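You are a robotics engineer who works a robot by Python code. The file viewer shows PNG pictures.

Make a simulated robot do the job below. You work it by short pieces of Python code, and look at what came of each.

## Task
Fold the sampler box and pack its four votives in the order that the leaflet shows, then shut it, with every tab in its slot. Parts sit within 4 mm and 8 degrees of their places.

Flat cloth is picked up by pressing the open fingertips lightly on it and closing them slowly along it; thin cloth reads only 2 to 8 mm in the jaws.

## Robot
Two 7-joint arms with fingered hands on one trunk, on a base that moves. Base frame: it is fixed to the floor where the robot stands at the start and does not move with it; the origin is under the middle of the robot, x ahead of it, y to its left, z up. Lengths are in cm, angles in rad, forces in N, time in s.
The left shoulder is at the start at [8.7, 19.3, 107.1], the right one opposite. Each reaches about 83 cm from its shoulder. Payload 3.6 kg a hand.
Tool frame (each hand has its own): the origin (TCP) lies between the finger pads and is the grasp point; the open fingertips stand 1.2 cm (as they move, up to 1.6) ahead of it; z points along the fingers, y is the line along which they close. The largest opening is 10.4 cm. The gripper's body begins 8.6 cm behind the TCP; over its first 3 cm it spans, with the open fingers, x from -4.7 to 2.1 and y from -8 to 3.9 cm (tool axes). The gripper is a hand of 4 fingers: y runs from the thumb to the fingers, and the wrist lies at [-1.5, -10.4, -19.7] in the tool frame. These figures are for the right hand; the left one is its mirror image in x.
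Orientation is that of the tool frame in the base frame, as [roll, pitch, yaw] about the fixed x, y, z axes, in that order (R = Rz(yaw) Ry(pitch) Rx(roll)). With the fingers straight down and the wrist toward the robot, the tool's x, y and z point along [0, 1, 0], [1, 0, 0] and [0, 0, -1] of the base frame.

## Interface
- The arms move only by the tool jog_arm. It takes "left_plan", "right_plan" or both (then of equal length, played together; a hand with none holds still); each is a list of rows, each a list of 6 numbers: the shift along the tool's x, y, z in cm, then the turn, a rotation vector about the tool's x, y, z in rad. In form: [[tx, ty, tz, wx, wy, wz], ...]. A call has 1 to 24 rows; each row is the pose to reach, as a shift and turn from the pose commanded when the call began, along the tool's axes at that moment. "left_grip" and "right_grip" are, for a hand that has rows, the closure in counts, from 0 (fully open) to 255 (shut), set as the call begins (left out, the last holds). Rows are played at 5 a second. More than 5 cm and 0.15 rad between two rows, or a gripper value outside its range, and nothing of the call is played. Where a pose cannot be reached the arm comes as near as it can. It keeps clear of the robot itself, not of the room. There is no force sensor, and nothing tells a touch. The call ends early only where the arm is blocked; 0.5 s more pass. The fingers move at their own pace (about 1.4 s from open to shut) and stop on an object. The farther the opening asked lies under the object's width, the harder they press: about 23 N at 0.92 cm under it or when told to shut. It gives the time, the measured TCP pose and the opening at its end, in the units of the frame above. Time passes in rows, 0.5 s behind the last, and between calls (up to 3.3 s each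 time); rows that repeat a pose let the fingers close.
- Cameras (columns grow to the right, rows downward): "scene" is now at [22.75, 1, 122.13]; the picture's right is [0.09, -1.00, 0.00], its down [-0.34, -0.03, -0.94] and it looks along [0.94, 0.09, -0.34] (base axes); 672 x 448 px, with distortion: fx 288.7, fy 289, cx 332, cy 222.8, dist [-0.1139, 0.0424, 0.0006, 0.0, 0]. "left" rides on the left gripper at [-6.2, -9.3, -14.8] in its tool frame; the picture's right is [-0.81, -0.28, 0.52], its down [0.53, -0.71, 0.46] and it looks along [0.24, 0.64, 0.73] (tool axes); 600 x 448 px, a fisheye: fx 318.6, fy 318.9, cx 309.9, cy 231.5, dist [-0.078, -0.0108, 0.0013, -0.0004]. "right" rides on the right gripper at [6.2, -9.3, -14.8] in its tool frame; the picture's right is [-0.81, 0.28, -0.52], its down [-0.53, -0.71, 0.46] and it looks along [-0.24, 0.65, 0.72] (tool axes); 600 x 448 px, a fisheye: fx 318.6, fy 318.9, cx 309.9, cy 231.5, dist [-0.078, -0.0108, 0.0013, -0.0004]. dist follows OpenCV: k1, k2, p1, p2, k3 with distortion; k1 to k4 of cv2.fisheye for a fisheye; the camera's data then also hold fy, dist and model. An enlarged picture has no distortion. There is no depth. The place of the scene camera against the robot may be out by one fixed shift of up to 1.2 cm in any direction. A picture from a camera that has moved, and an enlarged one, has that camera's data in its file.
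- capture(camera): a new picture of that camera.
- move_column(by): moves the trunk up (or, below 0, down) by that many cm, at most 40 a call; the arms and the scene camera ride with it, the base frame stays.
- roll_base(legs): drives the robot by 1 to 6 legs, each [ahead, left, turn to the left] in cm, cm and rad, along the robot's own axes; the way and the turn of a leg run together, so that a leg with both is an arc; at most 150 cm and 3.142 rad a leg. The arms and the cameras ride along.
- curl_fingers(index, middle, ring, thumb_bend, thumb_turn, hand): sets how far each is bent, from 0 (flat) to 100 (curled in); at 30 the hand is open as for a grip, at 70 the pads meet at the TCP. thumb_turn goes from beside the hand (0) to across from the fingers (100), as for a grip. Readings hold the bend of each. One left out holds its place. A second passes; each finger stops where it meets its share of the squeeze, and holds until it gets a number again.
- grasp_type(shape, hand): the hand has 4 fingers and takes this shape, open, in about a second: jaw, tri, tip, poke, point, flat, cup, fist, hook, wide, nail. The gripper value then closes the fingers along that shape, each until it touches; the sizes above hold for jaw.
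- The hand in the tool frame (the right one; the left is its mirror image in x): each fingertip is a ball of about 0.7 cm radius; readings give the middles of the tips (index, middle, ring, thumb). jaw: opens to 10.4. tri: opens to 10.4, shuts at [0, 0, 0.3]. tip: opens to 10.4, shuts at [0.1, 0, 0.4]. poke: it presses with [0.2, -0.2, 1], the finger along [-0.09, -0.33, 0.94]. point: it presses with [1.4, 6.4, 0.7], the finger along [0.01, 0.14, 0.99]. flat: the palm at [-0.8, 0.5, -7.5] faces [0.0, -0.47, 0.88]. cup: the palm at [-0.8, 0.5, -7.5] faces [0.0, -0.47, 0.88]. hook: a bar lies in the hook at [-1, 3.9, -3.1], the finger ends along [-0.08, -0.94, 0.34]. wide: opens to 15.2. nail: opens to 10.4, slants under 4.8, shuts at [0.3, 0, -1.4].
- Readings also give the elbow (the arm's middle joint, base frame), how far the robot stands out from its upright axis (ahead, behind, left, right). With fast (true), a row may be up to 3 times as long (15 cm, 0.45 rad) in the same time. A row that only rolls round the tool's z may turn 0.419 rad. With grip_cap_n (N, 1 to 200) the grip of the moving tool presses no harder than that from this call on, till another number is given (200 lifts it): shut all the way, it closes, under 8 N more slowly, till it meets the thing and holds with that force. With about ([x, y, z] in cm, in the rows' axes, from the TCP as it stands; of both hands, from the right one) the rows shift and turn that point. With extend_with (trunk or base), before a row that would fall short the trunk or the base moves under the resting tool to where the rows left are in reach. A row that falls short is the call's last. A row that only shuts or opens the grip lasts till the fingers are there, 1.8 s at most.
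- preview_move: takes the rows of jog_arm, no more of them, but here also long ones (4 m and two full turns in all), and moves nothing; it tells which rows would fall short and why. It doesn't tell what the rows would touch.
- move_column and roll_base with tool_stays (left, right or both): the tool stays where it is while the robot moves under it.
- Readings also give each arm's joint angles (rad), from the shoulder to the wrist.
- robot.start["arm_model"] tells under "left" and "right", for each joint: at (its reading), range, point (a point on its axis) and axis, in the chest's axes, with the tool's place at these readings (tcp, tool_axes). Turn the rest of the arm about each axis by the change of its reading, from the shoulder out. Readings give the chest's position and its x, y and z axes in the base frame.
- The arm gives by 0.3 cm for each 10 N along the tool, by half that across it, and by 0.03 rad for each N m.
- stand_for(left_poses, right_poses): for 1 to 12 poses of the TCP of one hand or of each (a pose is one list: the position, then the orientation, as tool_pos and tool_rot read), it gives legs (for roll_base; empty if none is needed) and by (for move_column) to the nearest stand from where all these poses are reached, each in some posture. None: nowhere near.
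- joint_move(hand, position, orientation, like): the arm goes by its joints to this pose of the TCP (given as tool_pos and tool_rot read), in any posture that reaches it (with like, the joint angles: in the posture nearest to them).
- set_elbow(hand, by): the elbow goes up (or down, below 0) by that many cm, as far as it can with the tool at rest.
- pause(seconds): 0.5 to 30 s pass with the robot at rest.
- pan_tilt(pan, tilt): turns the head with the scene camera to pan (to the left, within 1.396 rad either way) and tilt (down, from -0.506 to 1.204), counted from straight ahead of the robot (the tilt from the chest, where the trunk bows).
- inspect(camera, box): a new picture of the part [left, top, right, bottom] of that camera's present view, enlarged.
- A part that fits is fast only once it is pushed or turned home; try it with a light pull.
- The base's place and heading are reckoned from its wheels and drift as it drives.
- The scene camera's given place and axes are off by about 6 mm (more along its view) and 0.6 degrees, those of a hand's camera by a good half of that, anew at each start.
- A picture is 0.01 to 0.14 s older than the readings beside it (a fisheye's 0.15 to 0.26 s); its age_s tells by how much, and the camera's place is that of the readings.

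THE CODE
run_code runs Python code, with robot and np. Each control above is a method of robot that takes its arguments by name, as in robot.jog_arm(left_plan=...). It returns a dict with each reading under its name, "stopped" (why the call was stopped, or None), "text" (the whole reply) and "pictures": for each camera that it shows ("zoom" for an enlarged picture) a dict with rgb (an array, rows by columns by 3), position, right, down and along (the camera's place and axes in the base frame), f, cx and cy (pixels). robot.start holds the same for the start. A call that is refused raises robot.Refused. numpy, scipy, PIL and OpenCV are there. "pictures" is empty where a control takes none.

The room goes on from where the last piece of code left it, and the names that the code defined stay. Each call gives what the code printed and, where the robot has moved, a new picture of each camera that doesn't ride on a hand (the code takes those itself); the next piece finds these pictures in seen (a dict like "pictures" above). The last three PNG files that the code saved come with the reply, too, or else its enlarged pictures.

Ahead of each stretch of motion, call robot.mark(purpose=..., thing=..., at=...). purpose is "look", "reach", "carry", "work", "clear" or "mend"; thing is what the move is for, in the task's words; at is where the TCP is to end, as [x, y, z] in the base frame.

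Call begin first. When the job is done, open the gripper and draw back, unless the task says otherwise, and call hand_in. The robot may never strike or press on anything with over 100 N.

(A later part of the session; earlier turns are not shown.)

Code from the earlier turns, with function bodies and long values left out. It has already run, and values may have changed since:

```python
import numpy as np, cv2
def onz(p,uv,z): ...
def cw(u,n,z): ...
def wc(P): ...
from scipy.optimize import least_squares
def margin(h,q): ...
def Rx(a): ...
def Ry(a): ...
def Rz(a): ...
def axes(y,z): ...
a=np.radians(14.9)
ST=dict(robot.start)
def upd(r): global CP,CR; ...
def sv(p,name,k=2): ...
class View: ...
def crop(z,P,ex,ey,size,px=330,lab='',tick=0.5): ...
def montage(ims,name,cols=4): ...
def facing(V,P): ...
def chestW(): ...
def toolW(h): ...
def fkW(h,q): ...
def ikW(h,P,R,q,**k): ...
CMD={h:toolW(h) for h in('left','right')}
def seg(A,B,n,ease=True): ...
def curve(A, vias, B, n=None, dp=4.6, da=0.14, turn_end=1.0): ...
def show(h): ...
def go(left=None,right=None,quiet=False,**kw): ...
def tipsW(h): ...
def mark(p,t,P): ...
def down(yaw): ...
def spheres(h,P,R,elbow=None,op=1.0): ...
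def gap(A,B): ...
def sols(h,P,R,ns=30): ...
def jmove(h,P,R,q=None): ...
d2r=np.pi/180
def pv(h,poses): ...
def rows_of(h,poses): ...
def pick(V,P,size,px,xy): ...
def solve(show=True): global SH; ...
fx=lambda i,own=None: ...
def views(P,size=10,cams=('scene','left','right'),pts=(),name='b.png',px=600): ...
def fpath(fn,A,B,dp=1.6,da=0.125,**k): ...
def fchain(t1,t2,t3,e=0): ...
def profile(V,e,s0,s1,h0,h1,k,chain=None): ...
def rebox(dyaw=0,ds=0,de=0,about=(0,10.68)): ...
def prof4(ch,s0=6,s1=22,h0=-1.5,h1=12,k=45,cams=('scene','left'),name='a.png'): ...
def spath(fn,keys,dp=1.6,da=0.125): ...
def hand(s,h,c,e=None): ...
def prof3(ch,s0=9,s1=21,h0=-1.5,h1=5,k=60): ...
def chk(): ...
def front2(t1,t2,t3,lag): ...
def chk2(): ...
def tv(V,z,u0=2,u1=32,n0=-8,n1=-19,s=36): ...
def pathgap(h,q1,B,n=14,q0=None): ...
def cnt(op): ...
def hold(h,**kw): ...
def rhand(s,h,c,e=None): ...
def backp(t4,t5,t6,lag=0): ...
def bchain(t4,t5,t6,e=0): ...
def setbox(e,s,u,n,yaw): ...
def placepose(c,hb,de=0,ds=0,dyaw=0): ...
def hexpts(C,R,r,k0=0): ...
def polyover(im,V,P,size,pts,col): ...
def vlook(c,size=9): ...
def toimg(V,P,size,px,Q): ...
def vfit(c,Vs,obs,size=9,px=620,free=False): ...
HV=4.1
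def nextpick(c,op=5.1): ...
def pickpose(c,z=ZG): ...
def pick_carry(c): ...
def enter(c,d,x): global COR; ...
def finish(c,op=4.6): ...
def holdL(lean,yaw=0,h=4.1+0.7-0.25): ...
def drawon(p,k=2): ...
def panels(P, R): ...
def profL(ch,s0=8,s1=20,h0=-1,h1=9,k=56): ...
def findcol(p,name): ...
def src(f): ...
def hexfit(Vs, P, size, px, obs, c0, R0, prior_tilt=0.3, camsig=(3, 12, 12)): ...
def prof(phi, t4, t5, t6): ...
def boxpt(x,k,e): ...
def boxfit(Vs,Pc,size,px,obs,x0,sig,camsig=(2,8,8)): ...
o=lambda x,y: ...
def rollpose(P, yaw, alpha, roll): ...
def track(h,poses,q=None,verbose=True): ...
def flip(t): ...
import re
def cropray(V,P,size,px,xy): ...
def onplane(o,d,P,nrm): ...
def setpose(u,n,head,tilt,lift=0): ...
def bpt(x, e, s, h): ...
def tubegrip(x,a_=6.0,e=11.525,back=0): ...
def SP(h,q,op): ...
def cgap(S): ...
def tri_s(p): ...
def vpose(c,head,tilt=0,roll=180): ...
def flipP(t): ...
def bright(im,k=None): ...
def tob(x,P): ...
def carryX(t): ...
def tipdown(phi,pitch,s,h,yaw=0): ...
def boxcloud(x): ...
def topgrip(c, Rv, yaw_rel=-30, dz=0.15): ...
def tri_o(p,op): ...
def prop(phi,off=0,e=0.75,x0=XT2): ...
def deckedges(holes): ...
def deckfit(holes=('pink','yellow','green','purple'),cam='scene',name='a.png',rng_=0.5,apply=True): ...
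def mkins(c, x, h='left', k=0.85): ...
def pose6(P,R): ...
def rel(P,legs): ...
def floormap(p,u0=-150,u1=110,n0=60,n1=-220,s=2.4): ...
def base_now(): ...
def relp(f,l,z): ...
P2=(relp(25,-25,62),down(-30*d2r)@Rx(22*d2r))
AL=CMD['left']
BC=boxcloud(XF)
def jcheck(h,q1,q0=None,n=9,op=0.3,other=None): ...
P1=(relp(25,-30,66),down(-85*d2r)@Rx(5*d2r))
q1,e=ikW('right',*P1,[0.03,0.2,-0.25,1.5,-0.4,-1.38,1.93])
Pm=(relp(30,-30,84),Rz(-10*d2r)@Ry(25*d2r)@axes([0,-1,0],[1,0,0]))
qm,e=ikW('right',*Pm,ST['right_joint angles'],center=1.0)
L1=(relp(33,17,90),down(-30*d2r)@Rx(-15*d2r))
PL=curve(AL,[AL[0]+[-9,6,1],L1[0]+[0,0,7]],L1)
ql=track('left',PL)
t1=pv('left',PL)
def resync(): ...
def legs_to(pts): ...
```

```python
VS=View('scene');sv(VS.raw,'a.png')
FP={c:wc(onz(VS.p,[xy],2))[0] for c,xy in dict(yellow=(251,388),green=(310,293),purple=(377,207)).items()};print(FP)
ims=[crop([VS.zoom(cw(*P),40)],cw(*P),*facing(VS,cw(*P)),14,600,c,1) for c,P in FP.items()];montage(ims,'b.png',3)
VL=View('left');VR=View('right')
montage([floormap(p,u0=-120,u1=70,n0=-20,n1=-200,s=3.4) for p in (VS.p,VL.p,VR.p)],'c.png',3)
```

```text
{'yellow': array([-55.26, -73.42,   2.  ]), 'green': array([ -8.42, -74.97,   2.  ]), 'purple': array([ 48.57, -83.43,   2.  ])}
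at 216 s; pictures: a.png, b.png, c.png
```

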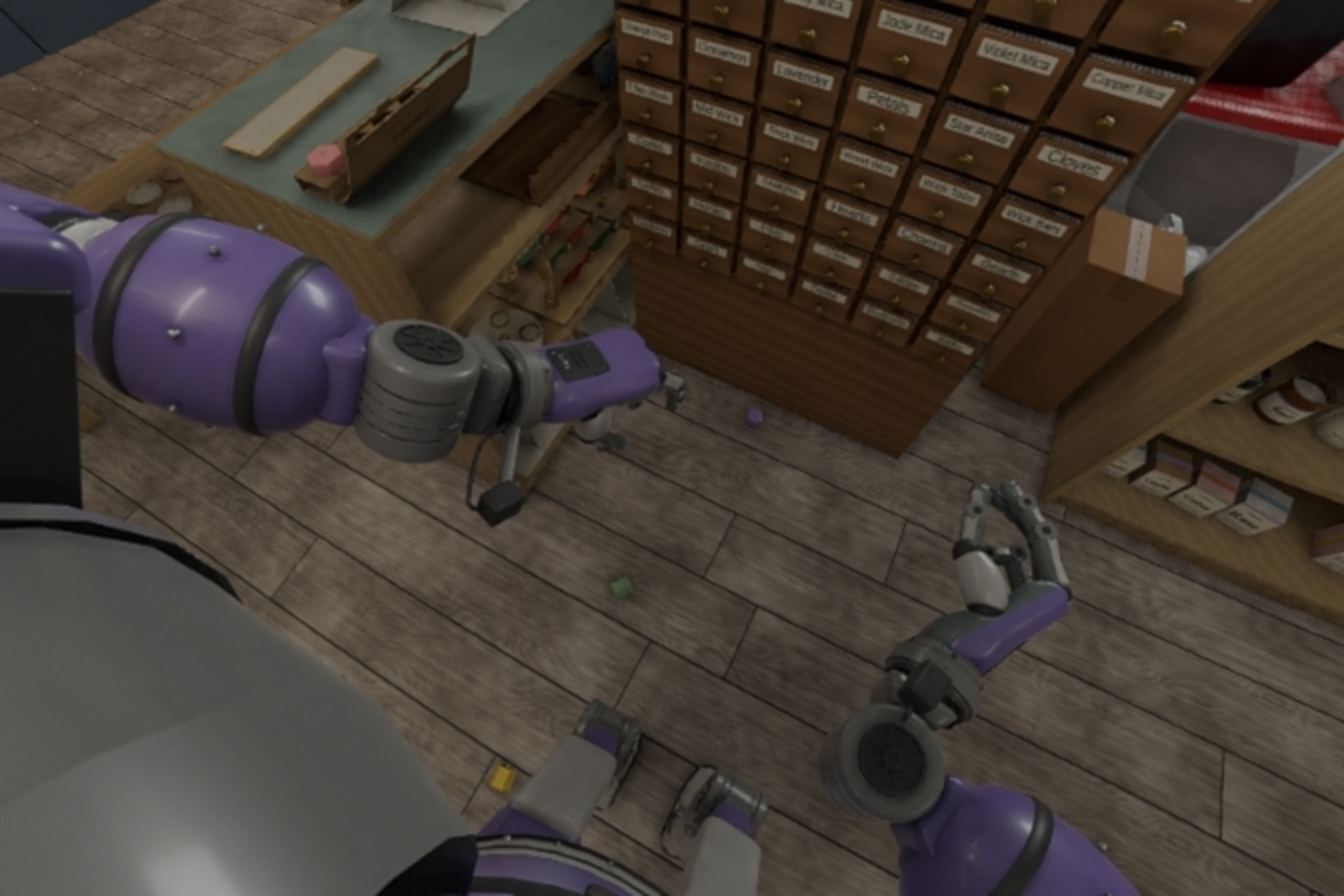

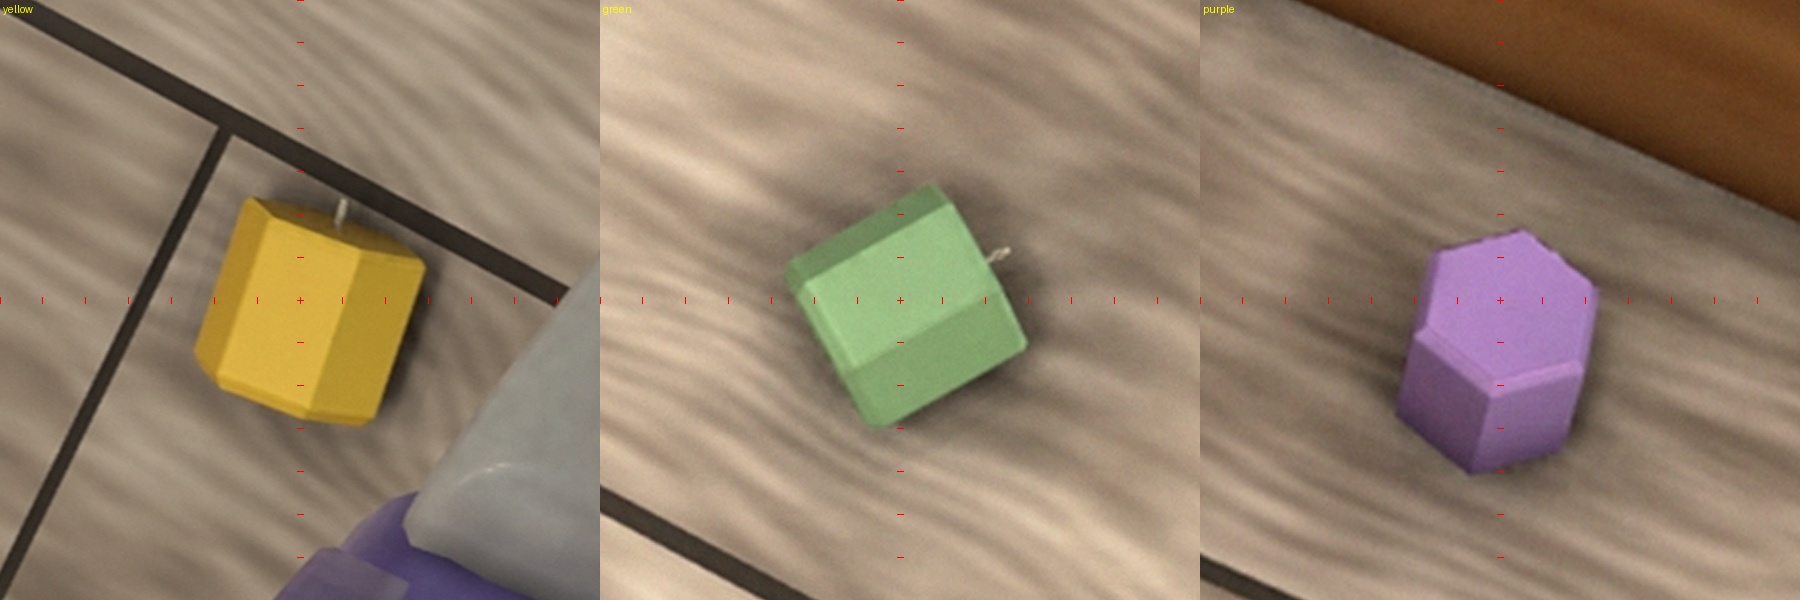

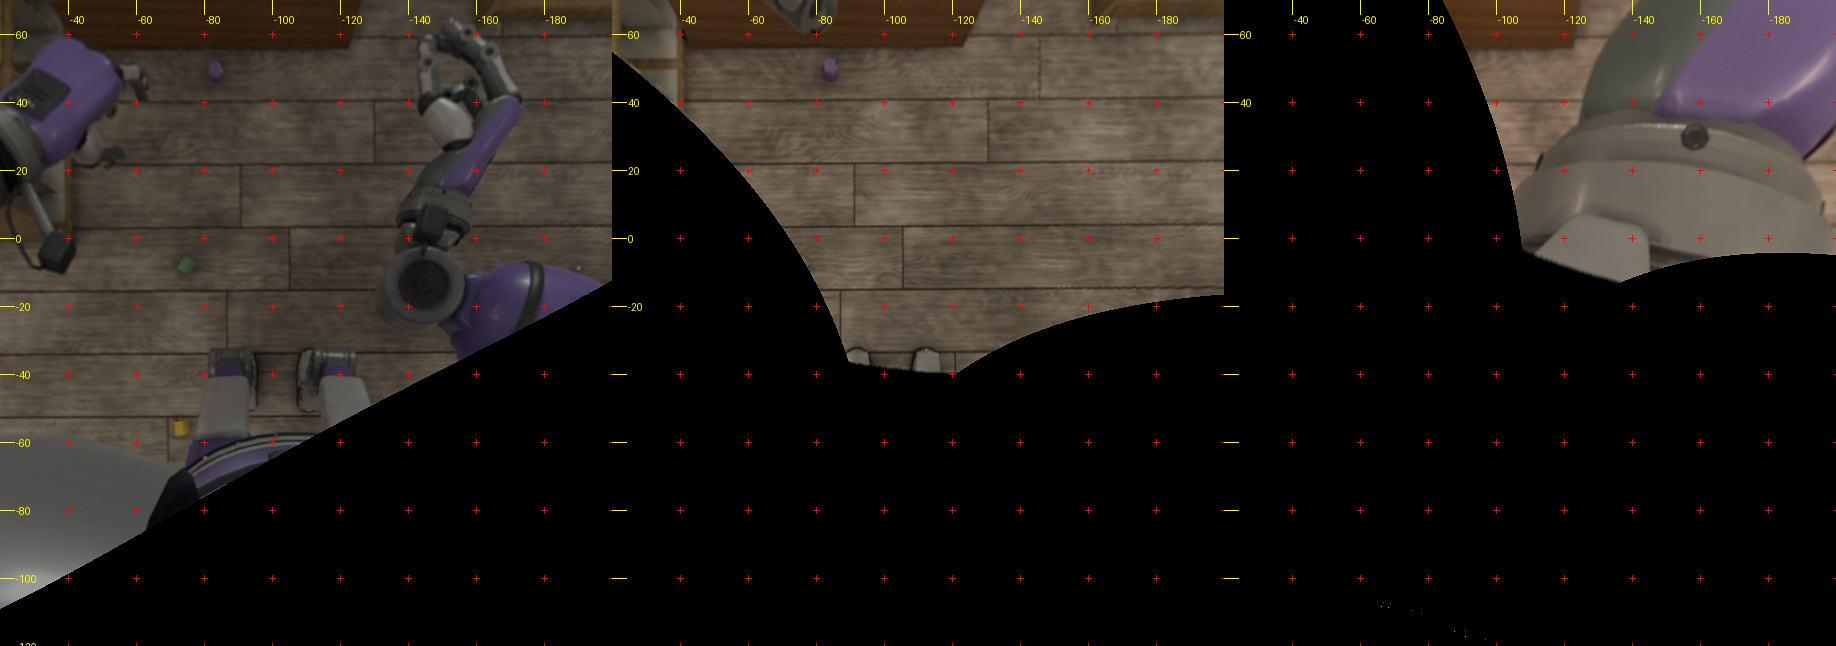

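```python
def lying(V,P,size,px,top4,wick_first=True):
    q4=np.array([onplane(*cropray(V,P,size,px,xy),[0,0,3.98],np.array([0,0,1.])) for xy in top4]);ax=(q4[0]+q4[1]-q4[2]-q4[3])/2
    c=q4.mean(0);c[2]=1.99;return c,np.degrees(np.arctan2(ax[1],ax[0]))
LY={'yellow':lying(VS,FP['yellow'],14,600,[(270,220),(362,252),(308,409),(217,374)]),'green':lying(VS,FP['green'],14,600,[(350,204),(398,288),(251,368),(203,285)])};print(LY)
def floorgrip(c,wd,tilt,lean,along,back=0,dz=0.0):
    # wick toward tool -x; fingers' side tilted down by tilt; hand leaning from the wick side by lean; contact 'along' cm from the centre toward the wick
    w=np.array([np.cos(wd*d2r),np.sin(wd*d2r),0]);R=down((wd+90)*d2r)@Rx(tilt*d2r)@Ry(lean*d2r)
    return np.array(c)+w*along+[0,0,dz]-R@[0,-0.06,0.37+back],R
GY=floorgrip(*LY['yellow'],24,25,1.3);GG=floorgrip(*LY['green'],23,0,0);print(GY,GG)
STAND=(-32,-99,90)
def torel(P,st=STAND): return Rz(-st[2]*d2r)@(P[0]-[st[0],st[1],0]),Rz(-st[2]*d2r)@P[1]
def fromrel(P):
    B_,th=base_now();return B_+Rz(th)@P[0],Rz(th)@P[1]
def hang(G_,z=62):
    P,R=torel(G_);return fromrel((np.r_[P[:2],z],R))
HY,HG=hang(GY),hang(GG);print(torel(GY)[0],torel(GG)[0])
AL=CMD['left'];PL=curve(AL,[AL[0]+[2,8,-10]],HY);ql=track('left',PL);print(pv('left',PL))
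ss=sols('right',*HG,20);print([(q.round(2),round(margin('right',q),2)) for q in ss[:3]])
qh,e=ikW('right',*HG,[0.0,0.43,-0.35,1.5,0.1,-0.95,0.95]);print(qh,e);jcheck('right',qh,other=SP('left',ql[-1],0.45))
```

```text
{'yellow': (array([-55.31, -73.72,   1.99]), np.float64(7.89746739285037)), 'green': (array([ -8.47, -75.18,   1.99]), np.float64(-32.223711420998896))}
(array([-53.89, -73.33,   2.27]), array([[-0.92, -0.13, -0.37],
       [ 0.05,  0.9 , -0.42],
       [ 0.39, -0.41, -0.83]])) (array([ -8.36, -75.01,   2.31]), array([[-0.85,  0.49, -0.21],
       [ 0.53,  0.78, -0.33],
       [ 0.  , -0.39, -0.92]]))
[25.67 21.89  2.27] [ 23.99 -23.64   2.31]
max err 0.0 min margin 0.18 max step 0.21 end q [ 0.44  0.52 -1.12  1.39  0.02 -1.24  1.  ]
every row is in reach
[(array([ 0.58,  0.82, -1.44,  1.53,  0.24, -0.87,  1.85]), np.float64(0.99)), (array([-0.02,  0.41, -0.34,  1.53,  0.07, -0.98,  1.  ]), np.float64(0.81)), (array([ 1.23, -0.38,  2.49,  1.53, -0.17, -0.64, -1.75]), np.float64(0.02))]
[-0.02  0.41 -0.33  1.53  0.07 -0.98  1.  ] 1.1389398405487612e-08
0.0 rel [ 38. -13.  95.] z [ 0.9  0.4 -0.1] elbow [  5. -37. 102.] counter 68.8 box 68.6 other 20.4
0.12 rel [39. -8. 97.] z [0.8 0.6 0.1] elbow [  4. -36. 101.] counter 64.8 box 64.0 other 20.0
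0.25 rel [39. -4. 97.] z [0.6 0.8 0.1] elbow [  3. -35. 101.] counter 60.8 box 60.0 other 18.8
0.38 rel [38. -0. 94.] z [ 0.5  0.9 -0.1] elbow [  3. -34. 100.] counter 57.6 box 57.5 other 15.4
0.5 rel [37.  1. 89.] z [ 0.3  0.9 -0.3] elbow [  2. -34. 100.] counter 56.7 box 57.9 other 11.8
0.62 rel [35. -1. 81.] z [ 0.2  0.8 -0.5] elbow [  1. -33. 100.] counter 58.6 box 61.3 other 10.8
0.75 rel [33. -6. 73.] z [ 0.   0.7 -0.7] elbow [ -0. -32.  99.] counter 63.8 box 69.3 other 13.5
0.88 rel [ 29. -14.  66.] z [-0.2  0.4 -0.9] elbow [ -1. -32.  99.] counter 71.1 box 72.9 other 18.9
1.0 rel [ 24. -24.  62.] z [-0.3  0.2 -0.9] elbow [ -2. -31.  99.] counter 74.9 box 77.6 other 21.5
at 216 s; pictures: scene
```

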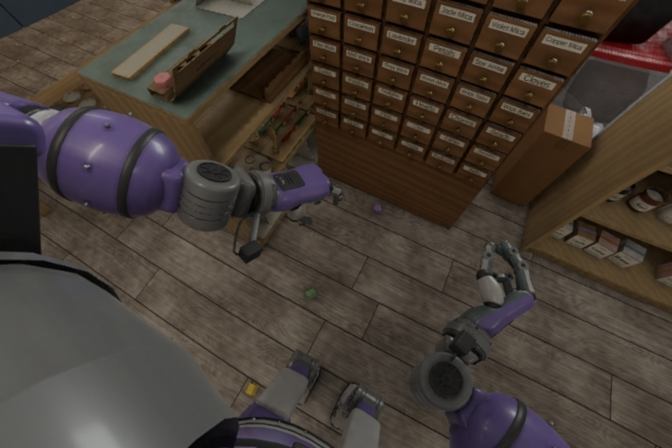

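```python
mark('reach','yellow and green votives',GY[0])
go(left=PL,left_grip=cnt(5.3))
jmove('right',*HG,qh);print(ST['stands out'])
for st in [None]:
    r=robot.stand_for(left_poses=[pose6(*GY)],right_poses=[pose6(*GG)]);print(r['text'])
    if r['legs']:
        B_,h=base_now();x=B_[:2]
        for l in r['legs']:x=x+(Rz(h+l[2]/2)@[l[0],l[1],0])[:2];h+=l[2]
        print(x,np.degrees(h))
r=upd(robot.pan_tilt(pan=1.3,tilt=0.85));VS=View('scene');VL=View('left');VR=View('right');sv(VS.raw,'a.png')
montage([floormap(p,u0=-140,u1=50,n0=-20,n1=-200,s=3.4) for p in (VS.p,VL.p,VR.p)],'c.png',3)
```

```text
["left joints allow a turn about the tool's z of: [0.873, -1.222]"]
left tcp [-15.84 -80.04  61.92] off [ 0.01 -0.2  -0.08] rot off deg [0.04 0.1  0.2 ] open 5.07 q [ 0.84  0.56 -1.77  1.39  0.31 -1.19  1.39]
right tcp [ -17.72 -125.18   62.03] off [0.04 0.18 0.03] rot off deg [-0.09  0.07 -0.08] open 0.41 q [-0.02  0.4  -0.33  1.53  0.07 -0.99  1.  ]
[33.6, 26.0, 40.6, 37.7]
legs: None
by: None
at 223 s; pictures: scene, a.png, c.png
```

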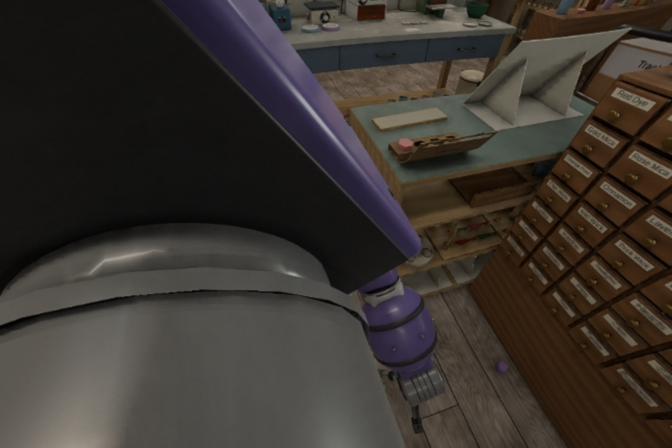

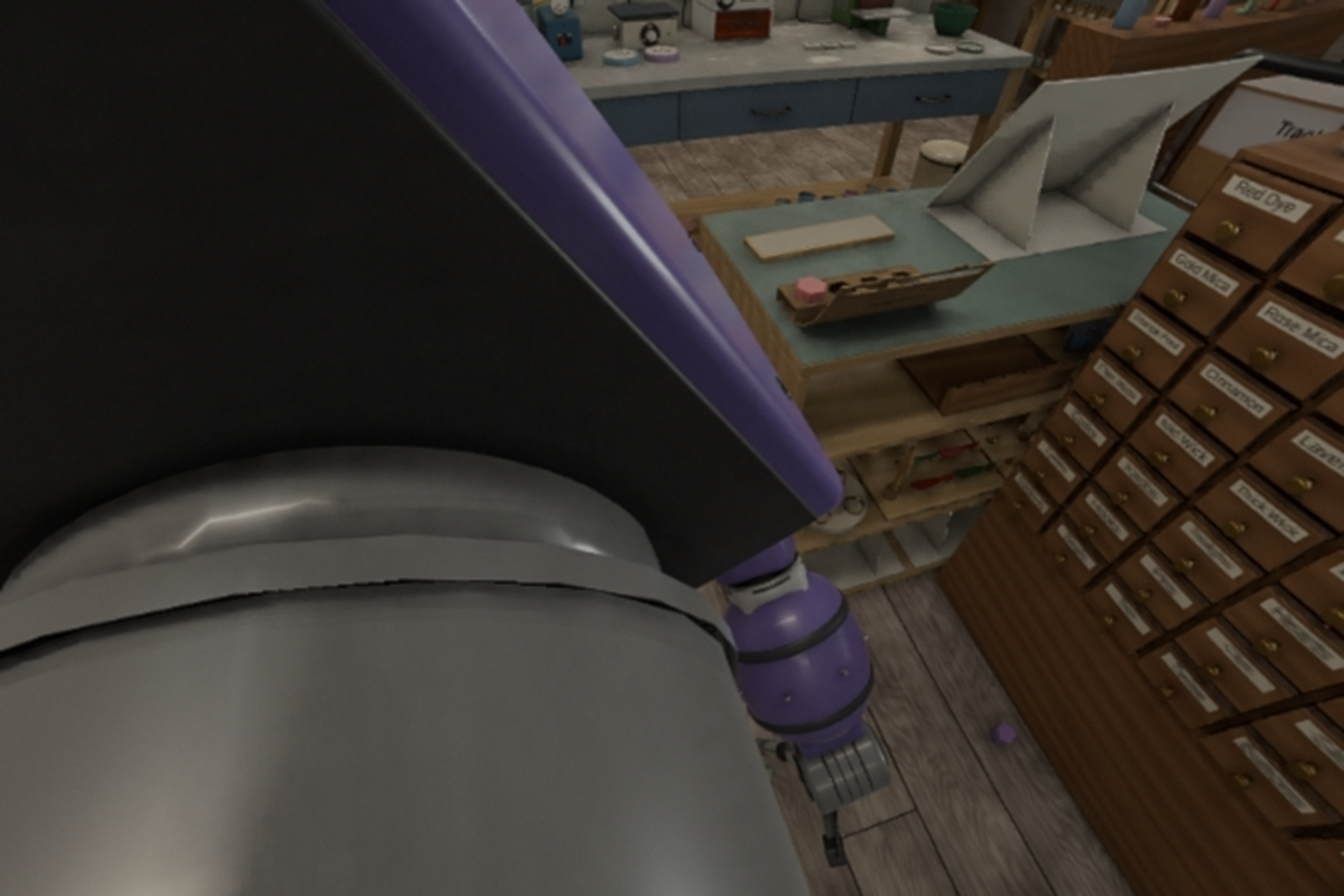

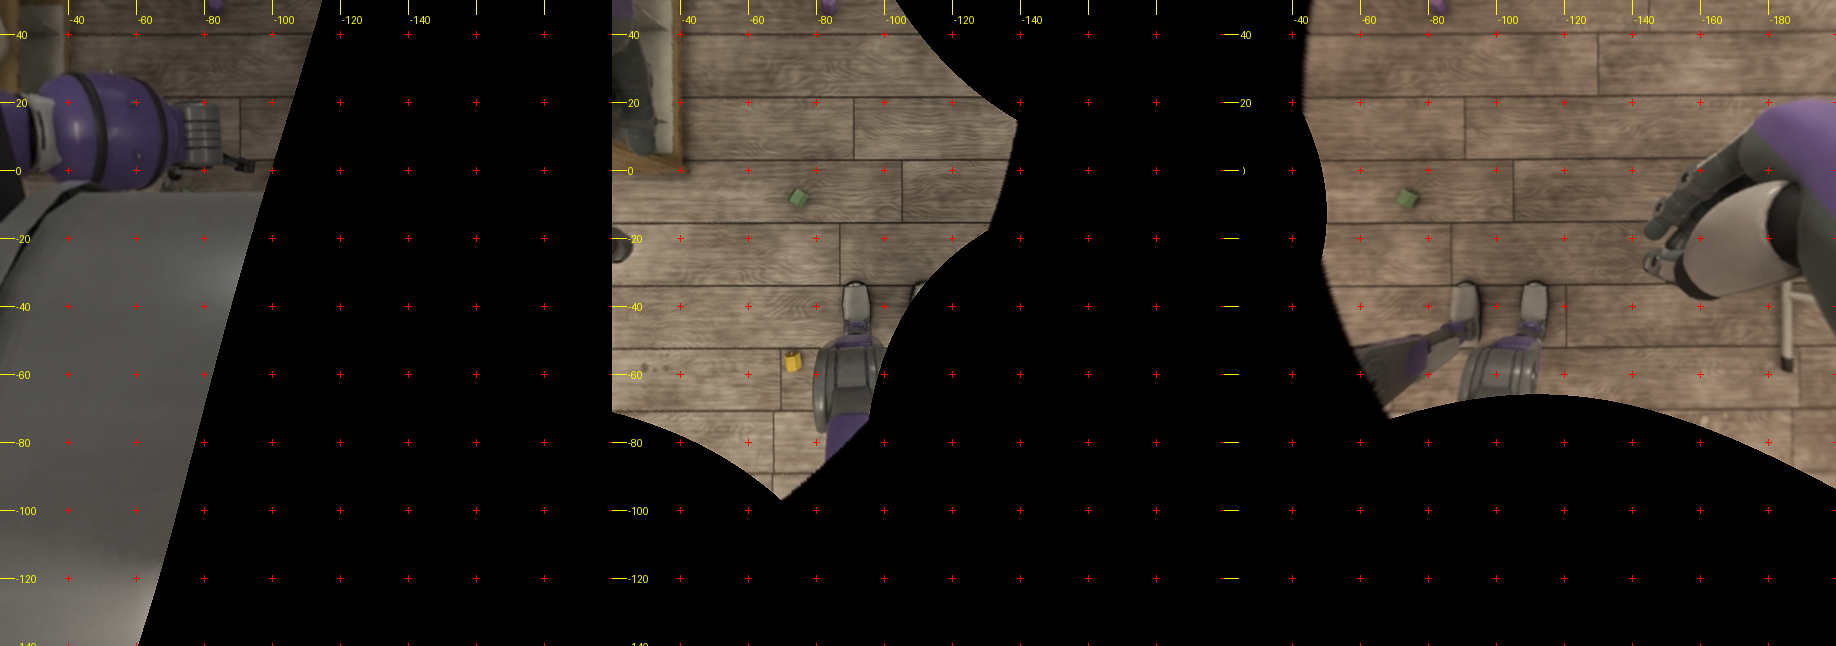

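```python
def standof(r):
    if r['legs'] is None:return None
    B_,h=base_now();x=B_[:2]
    for l in r['legs']:x=x+(Rz(h+l[2]/2)@[l[0],l[1],0])[:2];h+=l[2]
    return (round(x[0],1),round(x[1],1),round(np.degrees(h)))
for lean in (25,15,0):
  G_=floorgrip(*LY['yellow'],24,lean,1.3);Pr,Rr=torel(G_);out=[]
  for f,l in ((25,22),(20,22),(30,22),(25,28),(25,16),(20,28),(30,28)):
    P_=fromrel((np.array([f,l,Pr[2]]),Rr));r=robot.stand_for(left_poses=[pose6(*P_)]);st=standof(r)
    out.append(((f,l),None if st is None else ('OK' if not r['legs'] else (torel(P_,st)[0][:2].round(),st[2]))))
  print(lean,out)
Pr,Rr=torel(GG);out=[]
for f,l in ((25,-22),(20,-22),(30,-22),(25,-28),(25,-16),(20,-28),(30,-28)):
    P_=fromrel((np.array([f,l,Pr[2]]),Rr));r=robot.stand_for(right_poses=[pose6(*P_)]);st=standof(r)
    out.append(((f,l),None if st is None else ('OK' if not r['legs'] else (torel(P_,st)[0][:2].round(),st[2]))))
print(out)
```

```text
25 [((25, 22), None), ((20, 22), None), ((30, 22), None), ((25, 28), None), ((25, 16), None), ((20, 28), None), ((30, 28), None)]
15 [((25, 22), None), ((20, 22), None), ((30, 22), None), ((25, 28), None), ((25, 16), None), ((20, 28), None), ((30, 28), None)]
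0 [((25, 22), None), ((20, 22), None), ((30, 22), None), ((25, 28), None), ((25, 16), None), ((20, 28), None), ((30, 28), None)]
[((25, -22), None), ((20, -22), None), ((30, -22), None), ((25, -28), None), ((25, -16), None), ((20, -28), None), ((30, -28), None)]
at 223 s; pictures: scene
```

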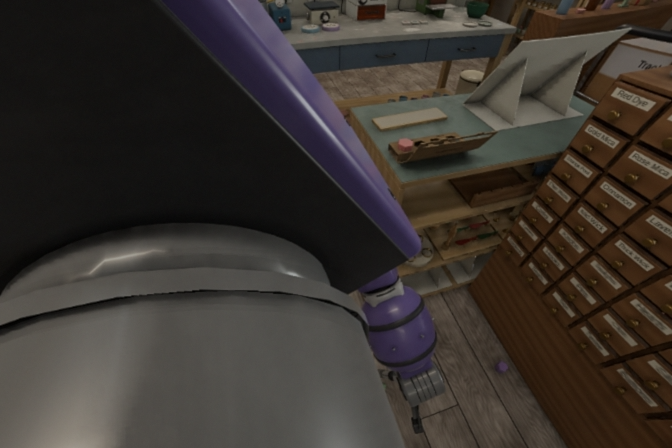

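```python
for z_ in (2.3,6,12,20,35):
    P_=fromrel((np.array([27,-23,z_]),down(0)@Rx(22*d2r)));r=robot.stand_for(right_poses=[pose6(*P_)]);print(z_,r['text'].replace('\n',' '))
    P_=fromrel((np.array([27,23,z_]),down(0)@Rx(22*d2r)));r=robot.stand_for(left_poses=[pose6(*P_)]);print(z_,'L',r['text'].replace('\n',' '))
A=CMD['right'];print(robot.preview_move(right_plan=rows_of('right',[(A[0]-[0,0,59.7],A[1])]))['text'].split('\n')[0])
A=CMD['left'];print(robot.preview_move(left_plan=rows_of('left',[(A[0]-[0,0,59.7],A[1])]))['text'].split('\n')[0])
```

```text
2.3 legs: None by: None
2.3 L legs: None by: None
6 legs: None by: None
6 L legs: None by: None
12 legs: [[7.5, 0.0, 0.0]] by: -40.0
12 L legs: [[7.5, 0.0, 0.0]] by: -40.0
20 legs: [] by: -40.0
20 L legs: [] by: -40.0
35 legs: [] by: -30.0
35 L legs: [] by: -30.0
right hand would fall short: row 1 (row 1: the arm is stretched; short by 45.9 cm and 0.0 rad; the last pose is in reach with the trunk moved by -45.0 cm; with extend_with the robot looks for a place from which the rows are in reach)
left hand would fall short: row 1 (row 1: the arm is stretched; short by 48.3 cm and 0.0 rad; the last pose is in reach with the trunk moved by -45.0 cm; with extend_with the robot looks for a place from which the rows are in reach)
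at 223 s; pictures: scene
```

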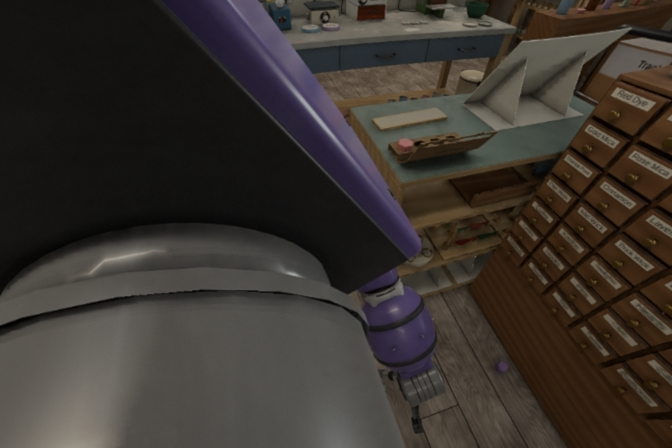

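```python
print(ST['trunk travel left (down, up)'])
STAND=(-30.5,-99,90)
r=upd(robot.pan_tilt(pan=0,tilt=0.75))
r=upd(robot.roll_base(legs=legs_to([STAND])));resync()
r=upd(robot.move_column(by=-40));resync();print(r['text'][:200])
for h in('left','right'):show(h)
print(np.degrees(np.arcsin(-ST['chest axes'][0][2])))
VS=View('scene');VL=View('left');VR=View('right');sv(VL.raw,'a.png',1);sv(VR.raw,'b.png',1);print(wc(VS.p['position']))
```

```text
[-50.0, 3.6]
base [-31. -99.   0.] 90.1 chest [-30.8 -97.7 128.3] out [33.6, 26.0, 40.6, 37.6] trunk [-50.0, 3.6]
base [-31. -99.   0.] 90.1 chest [-30.6 -89.2  95.8] out [36.8, 29.8, 42.8, 37.7] trunk [-17.4, 36.2]
time: 233.9
left_tool_pos: [21.67, -76.53, 29.46]
left_tool_rot: [-2.687, -0.395, -2.934]
left_opening: 5.07
left_shape: tip
left_bend: [50.0, 93.0, 95.0, 50.0, 100.0]
left_fingertips: [[-0.04, 3.3, 0
left tcp [-52.49 -73.09  29.46] off [0. 0. 0.] rot off deg [0. 0. 0.] open 5.07 q [ 1.08  0.65 -1.68  1.59  0.11 -1.31  1.46]
right tcp [ -7.22 -75.05  29.56] off [0. 0. 0.] rot off deg [0. 0. 0.] open 0.41 q [ 0.17  0.4  -0.26  1.69 -0.02 -0.92  1.03]
40.813579594422535
[-30.16 -74.57 104.9 ]
at 234 s; pictures: scene, a.png, b.png
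```

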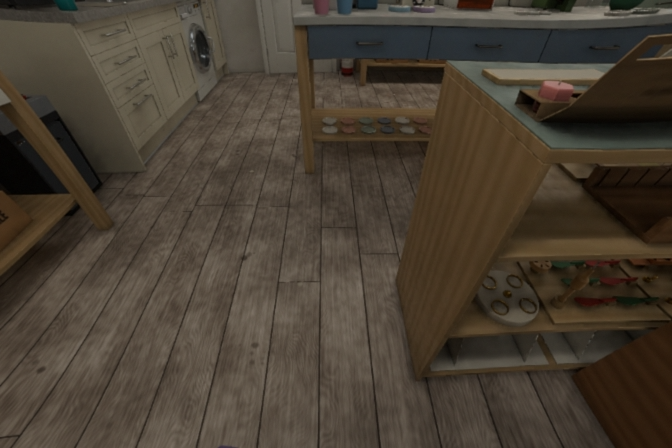

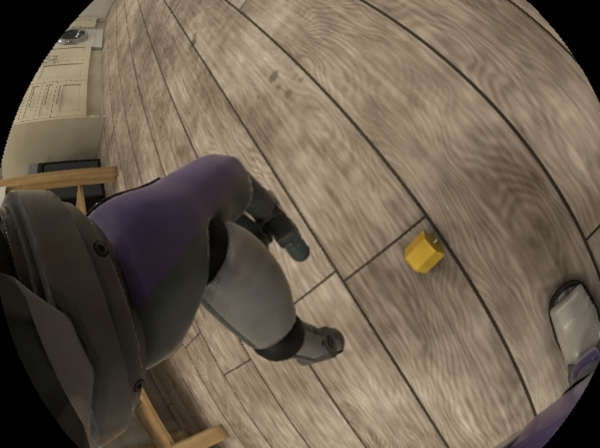

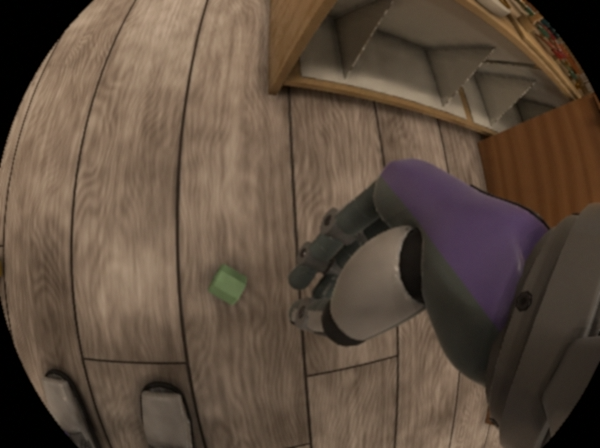

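```python
print(r['text']);print(VS.raw['along'])
```

```text
time: 233.9
left_tool_pos: [21.67, -76.53, 29.46]
left_tool_rot: [-2.687, -0.395, -2.934]
left_opening: 5.07
left_shape: tip
left_bend: [50.0, 93.0, 95.0, 50.0, 100.0]
left_fingertips: [[-0.04, 3.3, 0.29], [0.84, -0.42, -4.73], [2.5, -0.75, -5.59], [0.03, -3.42, 0.36]]
left_joint angles: [1.082, 0.653, -1.679, 1.588, 0.106, -1.306, 1.459]
left_elbow: [9.53, -85.12, 69.54]
left hand out of reach, approached as far as the arm can: row 1 (row 1: the arm would meet the robot's body; short by 7.4 cm and 0.0 rad)
right_tool_pos: [65.92, -66.78, 29.56]
right_tool_rot: [-2.74, 0.001, 2.832]
right_opening: 0.41
right_shape: tri
right_bend: [68.0, 69.0, 95.0, 68.0, 100.0]
right_fingertips: [[0.91, 0.89, 0.4], [-0.91, 0.89, 0.39], [-2.5, -0.71, -5.56], [-0.02, -0.97, 0.28]]
right_joint angles: [0.168, 0.403, -0.258, 1.693, -0.019, -0.923, 1.03]
right_elbow: [79.61, -88.78, 68.32]
trunk travel left (down, up): [-17.4, 36.2]
robot x, y, heading: [49.12, -96.0, 1.832]
stands out: [36.8, 29.8, 42.8, 37.7]
chest position: [46.92, -86.46, 95.79]
chest axes: [[-0.1963, 0.731, -0.6536], [-0.9658, -0.2593, 0.0], [-0.1695, 0.6312, 0.7569]]
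head pan, tilt: [0.0, 0.75]
[-0.19  0.71 -0.68]
at 234 s; pictures: none, as the robot has not moved
```

```python
B_,th=base_now();st=(B_[0],B_[1],np.degrees(th))
def pvfull(h,P):
    t=robot.preview_move(**{h+'_plan':rows_of(h,[P])})['text'].split('\n')[0]
    m=re.search(r'trunk moved by (-?[\d.]+)',t);return 'now' if 'every' in t else (m.group(1) if m else t[t.find('rad;')+5:][:60])
for lean in (25,12,0):
  G_=floorgrip(*LY['yellow'],24,lean,1.3);Pr,Rr=torel(G_,st)
  print(lean,[((f,l),pvfull('left',fromrel((np.array([f,l,Pr[2]]),Rr)))) for f,l in ((26,22),(26,26),(26,30),(22,26),(30,26),(32,22))])
Pr,Rr=torel(GG,st)
print([((f,l),pvfull('right',fromrel((np.array([f,l,Pr[2]]),Rr)))) for f,l in ((24,-23),(24,-19),(24,-15),(20,-19),(28,-19),(30,-23))])
```

```text
25 [((26, 22), '-15.0'), ((26, 26), '-15.0'), ((26, 30), '-15.0'), ((22, 26), '-15.0'), ((30, 26), '-15.0'), ((32, 22), '-15.0')]
12 [((26, 22), '-15.0'), ((26, 26), '-15.0'), ((26, 30), '-15.0'), ((22, 26), '-15.0'), ((30, 26), '-15.0'), ((32, 22), '-15.0')]
0 [((26, 22), '-15.0'), ((26, 26), '-15.0'), ((26, 30), '-15.0'), ((22, 26), '-15.0'), ((30, 26), '-15.0'), ((32, 22), '-15.0')]
[((24, -23), '-15.0'), ((24, -19), '-15.0'), ((24, -15), '-15.0'), ((20, -19), '-15.0'), ((28, -19), '-15.0'), ((30, -23), '-15.0')]
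at 234 s; pictures: scene
```

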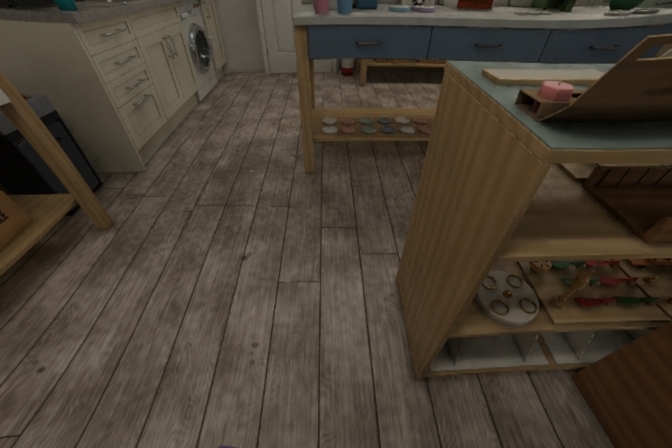

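```python
AL=CMD['left'];AR=CMD['right']
L2=(AL[0]+[-7,3,-2.5],AL[1]);R2=(AR[0]+[0,1,-2.5],AR[1]);print(pv('left',seg(AL,L2,3)))
go(left=seg(AL,L2,3),right=seg(AR,R2,3),right_grip=cnt(5.4))
r=upd(robot.move_column(by=-17));resync();print([l for l in r['text'].split('\n') if 'hand' in l])
for h in('left','right'):show(h)
print(np.degrees(np.arcsin(-ST['chest axes'][0][2])),ST['left_elbow'])
VS=View('scene');print(wc(VS.p['position']))
VY=views(LY['yellow'][0],size=12,cams=('left','right'),name='a.png');VG=views(LY['green'][0],size=12,cams=('left','right'),name='b.png')
```

```text
every row is in reach
["left joints allow a turn about the tool's z of: [0.873, -1.571]", "right joints allow a turn about the tool's z of: [2.443, -0.873]"]
left tcp [-59.62 -70.07  26.7 ] off [-0.13  0.03 -0.26] rot off deg [0. 0. 0.] open 5.07 q [ 1.11  0.73 -1.67  1.43  0.15 -1.07  1.39]
right tcp [ -7.06 -73.99  26.95] off [ 0.16  0.06 -0.11] rot off deg [ 0.06  0.1  -0.06] open 5.26 q [ 0.24  0.37 -0.27  1.57 -0.02 -0.87  1.02]
base [-31. -99.   0.] 90.1 chest [-30.7 -84.2  79.2] out [42.1, 29.0, 43.1, 30.9] trunk [-0.4, 53.2]
[]
left tcp [-59.51 -70.18   9.79] off [0. 0. 0.] rot off deg [0. 0. 0.] open 5.07 q [ 0.6   0.6  -0.78  1.49 -0.2  -1.06  0.92]
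right tcp [ -7.16 -74.28   9.94] off [0. 0. 0.] rot off deg [0. 0. 0.] open 5.26 q [ 0.21  0.14 -0.01  1.59 -0.06 -0.77  0.71]
47.62079295026513 [12.47, -93.48, 51.12]
[-30.18 -69.24  87.48]
at 238 s; pictures: scene, a.png, b.png
```

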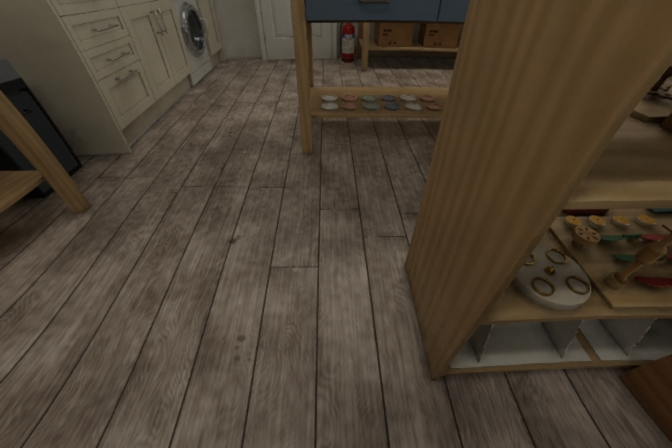

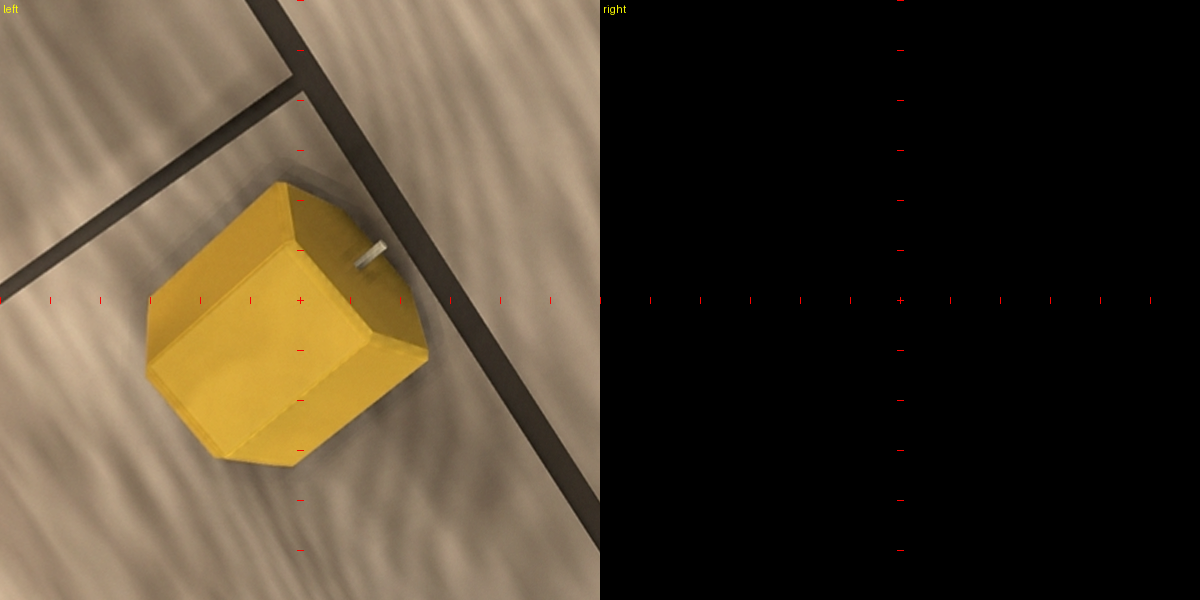

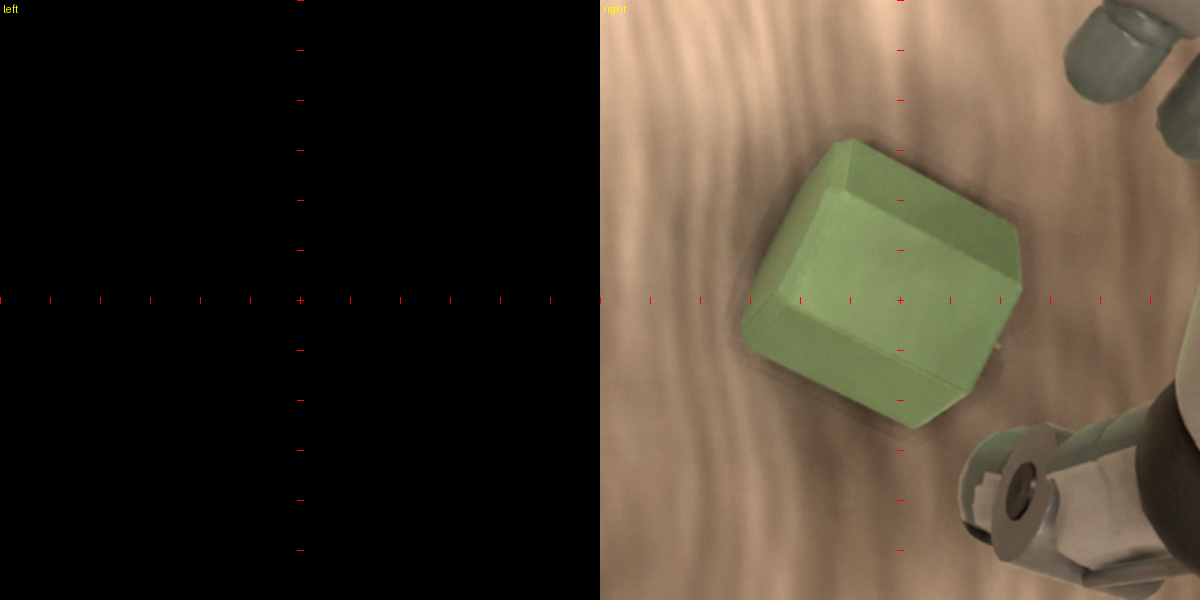

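```python
def lyR(wd):
    w=np.array([np.cos(wd*d2r),np.sin(wd*d2r),0]);x=np.cross([0,0,1],w);return np.stack([x,np.cross(w,x),w],1)
def lyfit(V,P,size,px,obs,c0,wd0,zsig=0.15):
    def model(x):
        R=lyR(wd0+x[3]);c=c0+x[:3];ang=np.arange(6)*np.pi/3
        ring=lambda r,z:[c+R@[r*np.cos(t),r*np.sin(t),z] for t in ang];return dict(t=ring(2.3,HV/2-0.15),b=ring(2.3,-HV/2+0.25))
    x0=np.zeros(4)
    for it in range(3):
        m0=model(x0);idx=[]
        for k,xy in obs:
            dd=np.linalg.norm(toimg(V,cw(*P),size,px,m0[k])-xy,axis=1)+np.array([1e3*(p[2]<1) for p in m0[k]]);idx.append(int(dd.argmin()))
        s=least_squares(lambda x:np.concatenate([(toimg(V,cw(*P),size,px,[model(x)[k][j]])[0]-xy)/2 for (k,xy),j in zip(obs,idx)]+[[x[2]/zsig]]),x0,loss='soft_l1');x0=s.x
    print('cost',round(s.cost,1),x0,np.round(s.fun[:-1]*2));return c0+x0[:3],wd0+x0[3]
oy=[('t',p) for p in[(279,182),(289,243),(371,339),(428,360)]]+[('b',p) for p in[(149,298),(151,365),(227,455),(293,466)]]
og=[('t',p) for p in[(417,228),(421,285),(367,392),(315,428)]]+[('b',p) for p in[(254,139),(247,192),(190,303),(149,348)]]
for zs in (0.05,1):
    LY2={'yellow':lyfit(VY[0],LY['yellow'][0],12,600,oy,*LY['yellow'],zsig=zs),'green':lyfit(VG[1],LY['green'][0],12,600,og,*LY['green'],zsig=zs)};print(LY2)
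LY2={'yellow':lyfit(VY[0],LY['yellow'][0],12,600,oy,*LY['yellow'],zsig=0.03),'green':lyfit(VG[1],LY['green'][0],12,600,og,*LY['green'],zsig=0.03)}
```

```text
cost 4.4 [-0.6  -0.34 -0.    0.6 ] [-1. -1. -2.  0. -2.  2.  2.  0.  4. -2. -1. -1.  0.  1.  2. -0.]
cost 3.1 [-0.32  0.33  0.01  0.86] [-1. -2. -1. -2. -2.  1. -1.  0.  3.  0.  1. -0.  0.  2.  1.  0.]
{'yellow': (array([-55.91, -74.06,   1.99]), np.float64(8.494383515624541)), 'green': (array([ -8.78, -74.85,   2.  ]), np.float64(-31.363586949093825))}
cost 4.3 [-0.61 -0.34 -0.03  0.6 ] [-1. -1. -2.  1. -2.  2.  1.  0.  4. -2. -1. -1.  0.  1.  2. -1.]
cost 2.9 [-0.33  0.34  0.08  0.89] [-1. -2. -0. -2. -2.  1. -1.  1.  3.  0.  1. -1.  0.  2.  1.  1.]
{'yellow': (array([-55.92, -74.06,   1.96]), np.float64(8.493280493886656)), 'green': (array([ -8.8 , -74.84,   2.07]), np.float64(-31.33700718319031))}
cost 4.4 [-0.6  -0.34 -0.    0.6 ] [-1. -1. -2.  0. -2.  2.  2.  0.  4. -2. -1. -1.  0.  1.  2. -0.]
cost 3.1 [-0.32  0.33  0.    0.86] [-1. -2. -1. -2. -2.  1. -1.  0.  3.  0.  1. -0.  0.  2.  1.  0.]
at 238 s; pictures: none, as the robot has not moved
```

```python
GY=floorgrip(*LY2['yellow'],24,25,1.3,dz=0.2);GG=floorgrip(*LY2['green'],23,0,-0.1,dz=0.2)
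GYp=floorgrip(*LY2['yellow'],24,25,1.3,back=3.6,dz=0.2);GGp=floorgrip(*LY2['green'],23,0,-0.1,back=3.6,dz=0.2)
PL=curve(CMD['left'],[GYp[0]+[0,0.5,3]],GYp,n=5);PR=seg(CMD['right'],GGp,5)
t1,t2=pv('left',PL+[GY]),pv('right',PR+[GG]);print(t1,t2)
def lyover(h,c,wd,size=10):
    V=View(h);P=cw(*c);im=crop([V.zoom(P,size/2/np.linalg.norm(P-V.p['position'])*V.raw['f']*1.2)],P,*facing(V,P),size,600,h,1)
    R=lyR(wd);polyover(im,V,P,size,[c+R@[2.3*np.cos(t),2.3*np.sin(t),z] for t in np.arange(4)*np.pi/3 for z in(HV/2-0.15,-HV/2+0.25)],(0,255,255));polyover(im,V,P,size,tipsW(h),(255,0,255));return im,V
if 'every' in t1 and 'every' in t2:
    mark('reach','yellow and green votives',GY[0])
    go(left=PL,right=PR)
    (i1,V1),(i2,V2)=lyover('left',*LY2['yellow']),lyover('right',*LY2['green']);montage([i1,i2],'a.png',2)
```

```text
every row is in reach every row is in reach
["left joints allow a turn about the tool's z of: [1.92, 0.0]", "right joints allow a turn about the tool's z of: [0.175, -0.698]"]
left tcp [-53.13 -72.07   5.51] off [0.06 0.05 0.06] rot off deg [-0.11 -0.13  0.08] open 5.07 q [ 0.64  0.38 -0.83  1.25 -0.35 -1.03  1.02]
right tcp [ -8.06 -73.18   5.89] off [-0.02  0.24  0.07] rot off deg [-0.22 -0.13  0.39] open 5.26 q [ 0.33  0.21 -0.15  1.37 -0.1  -0.67  0.86]
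at 240 s; pictures: scene, a.png
```

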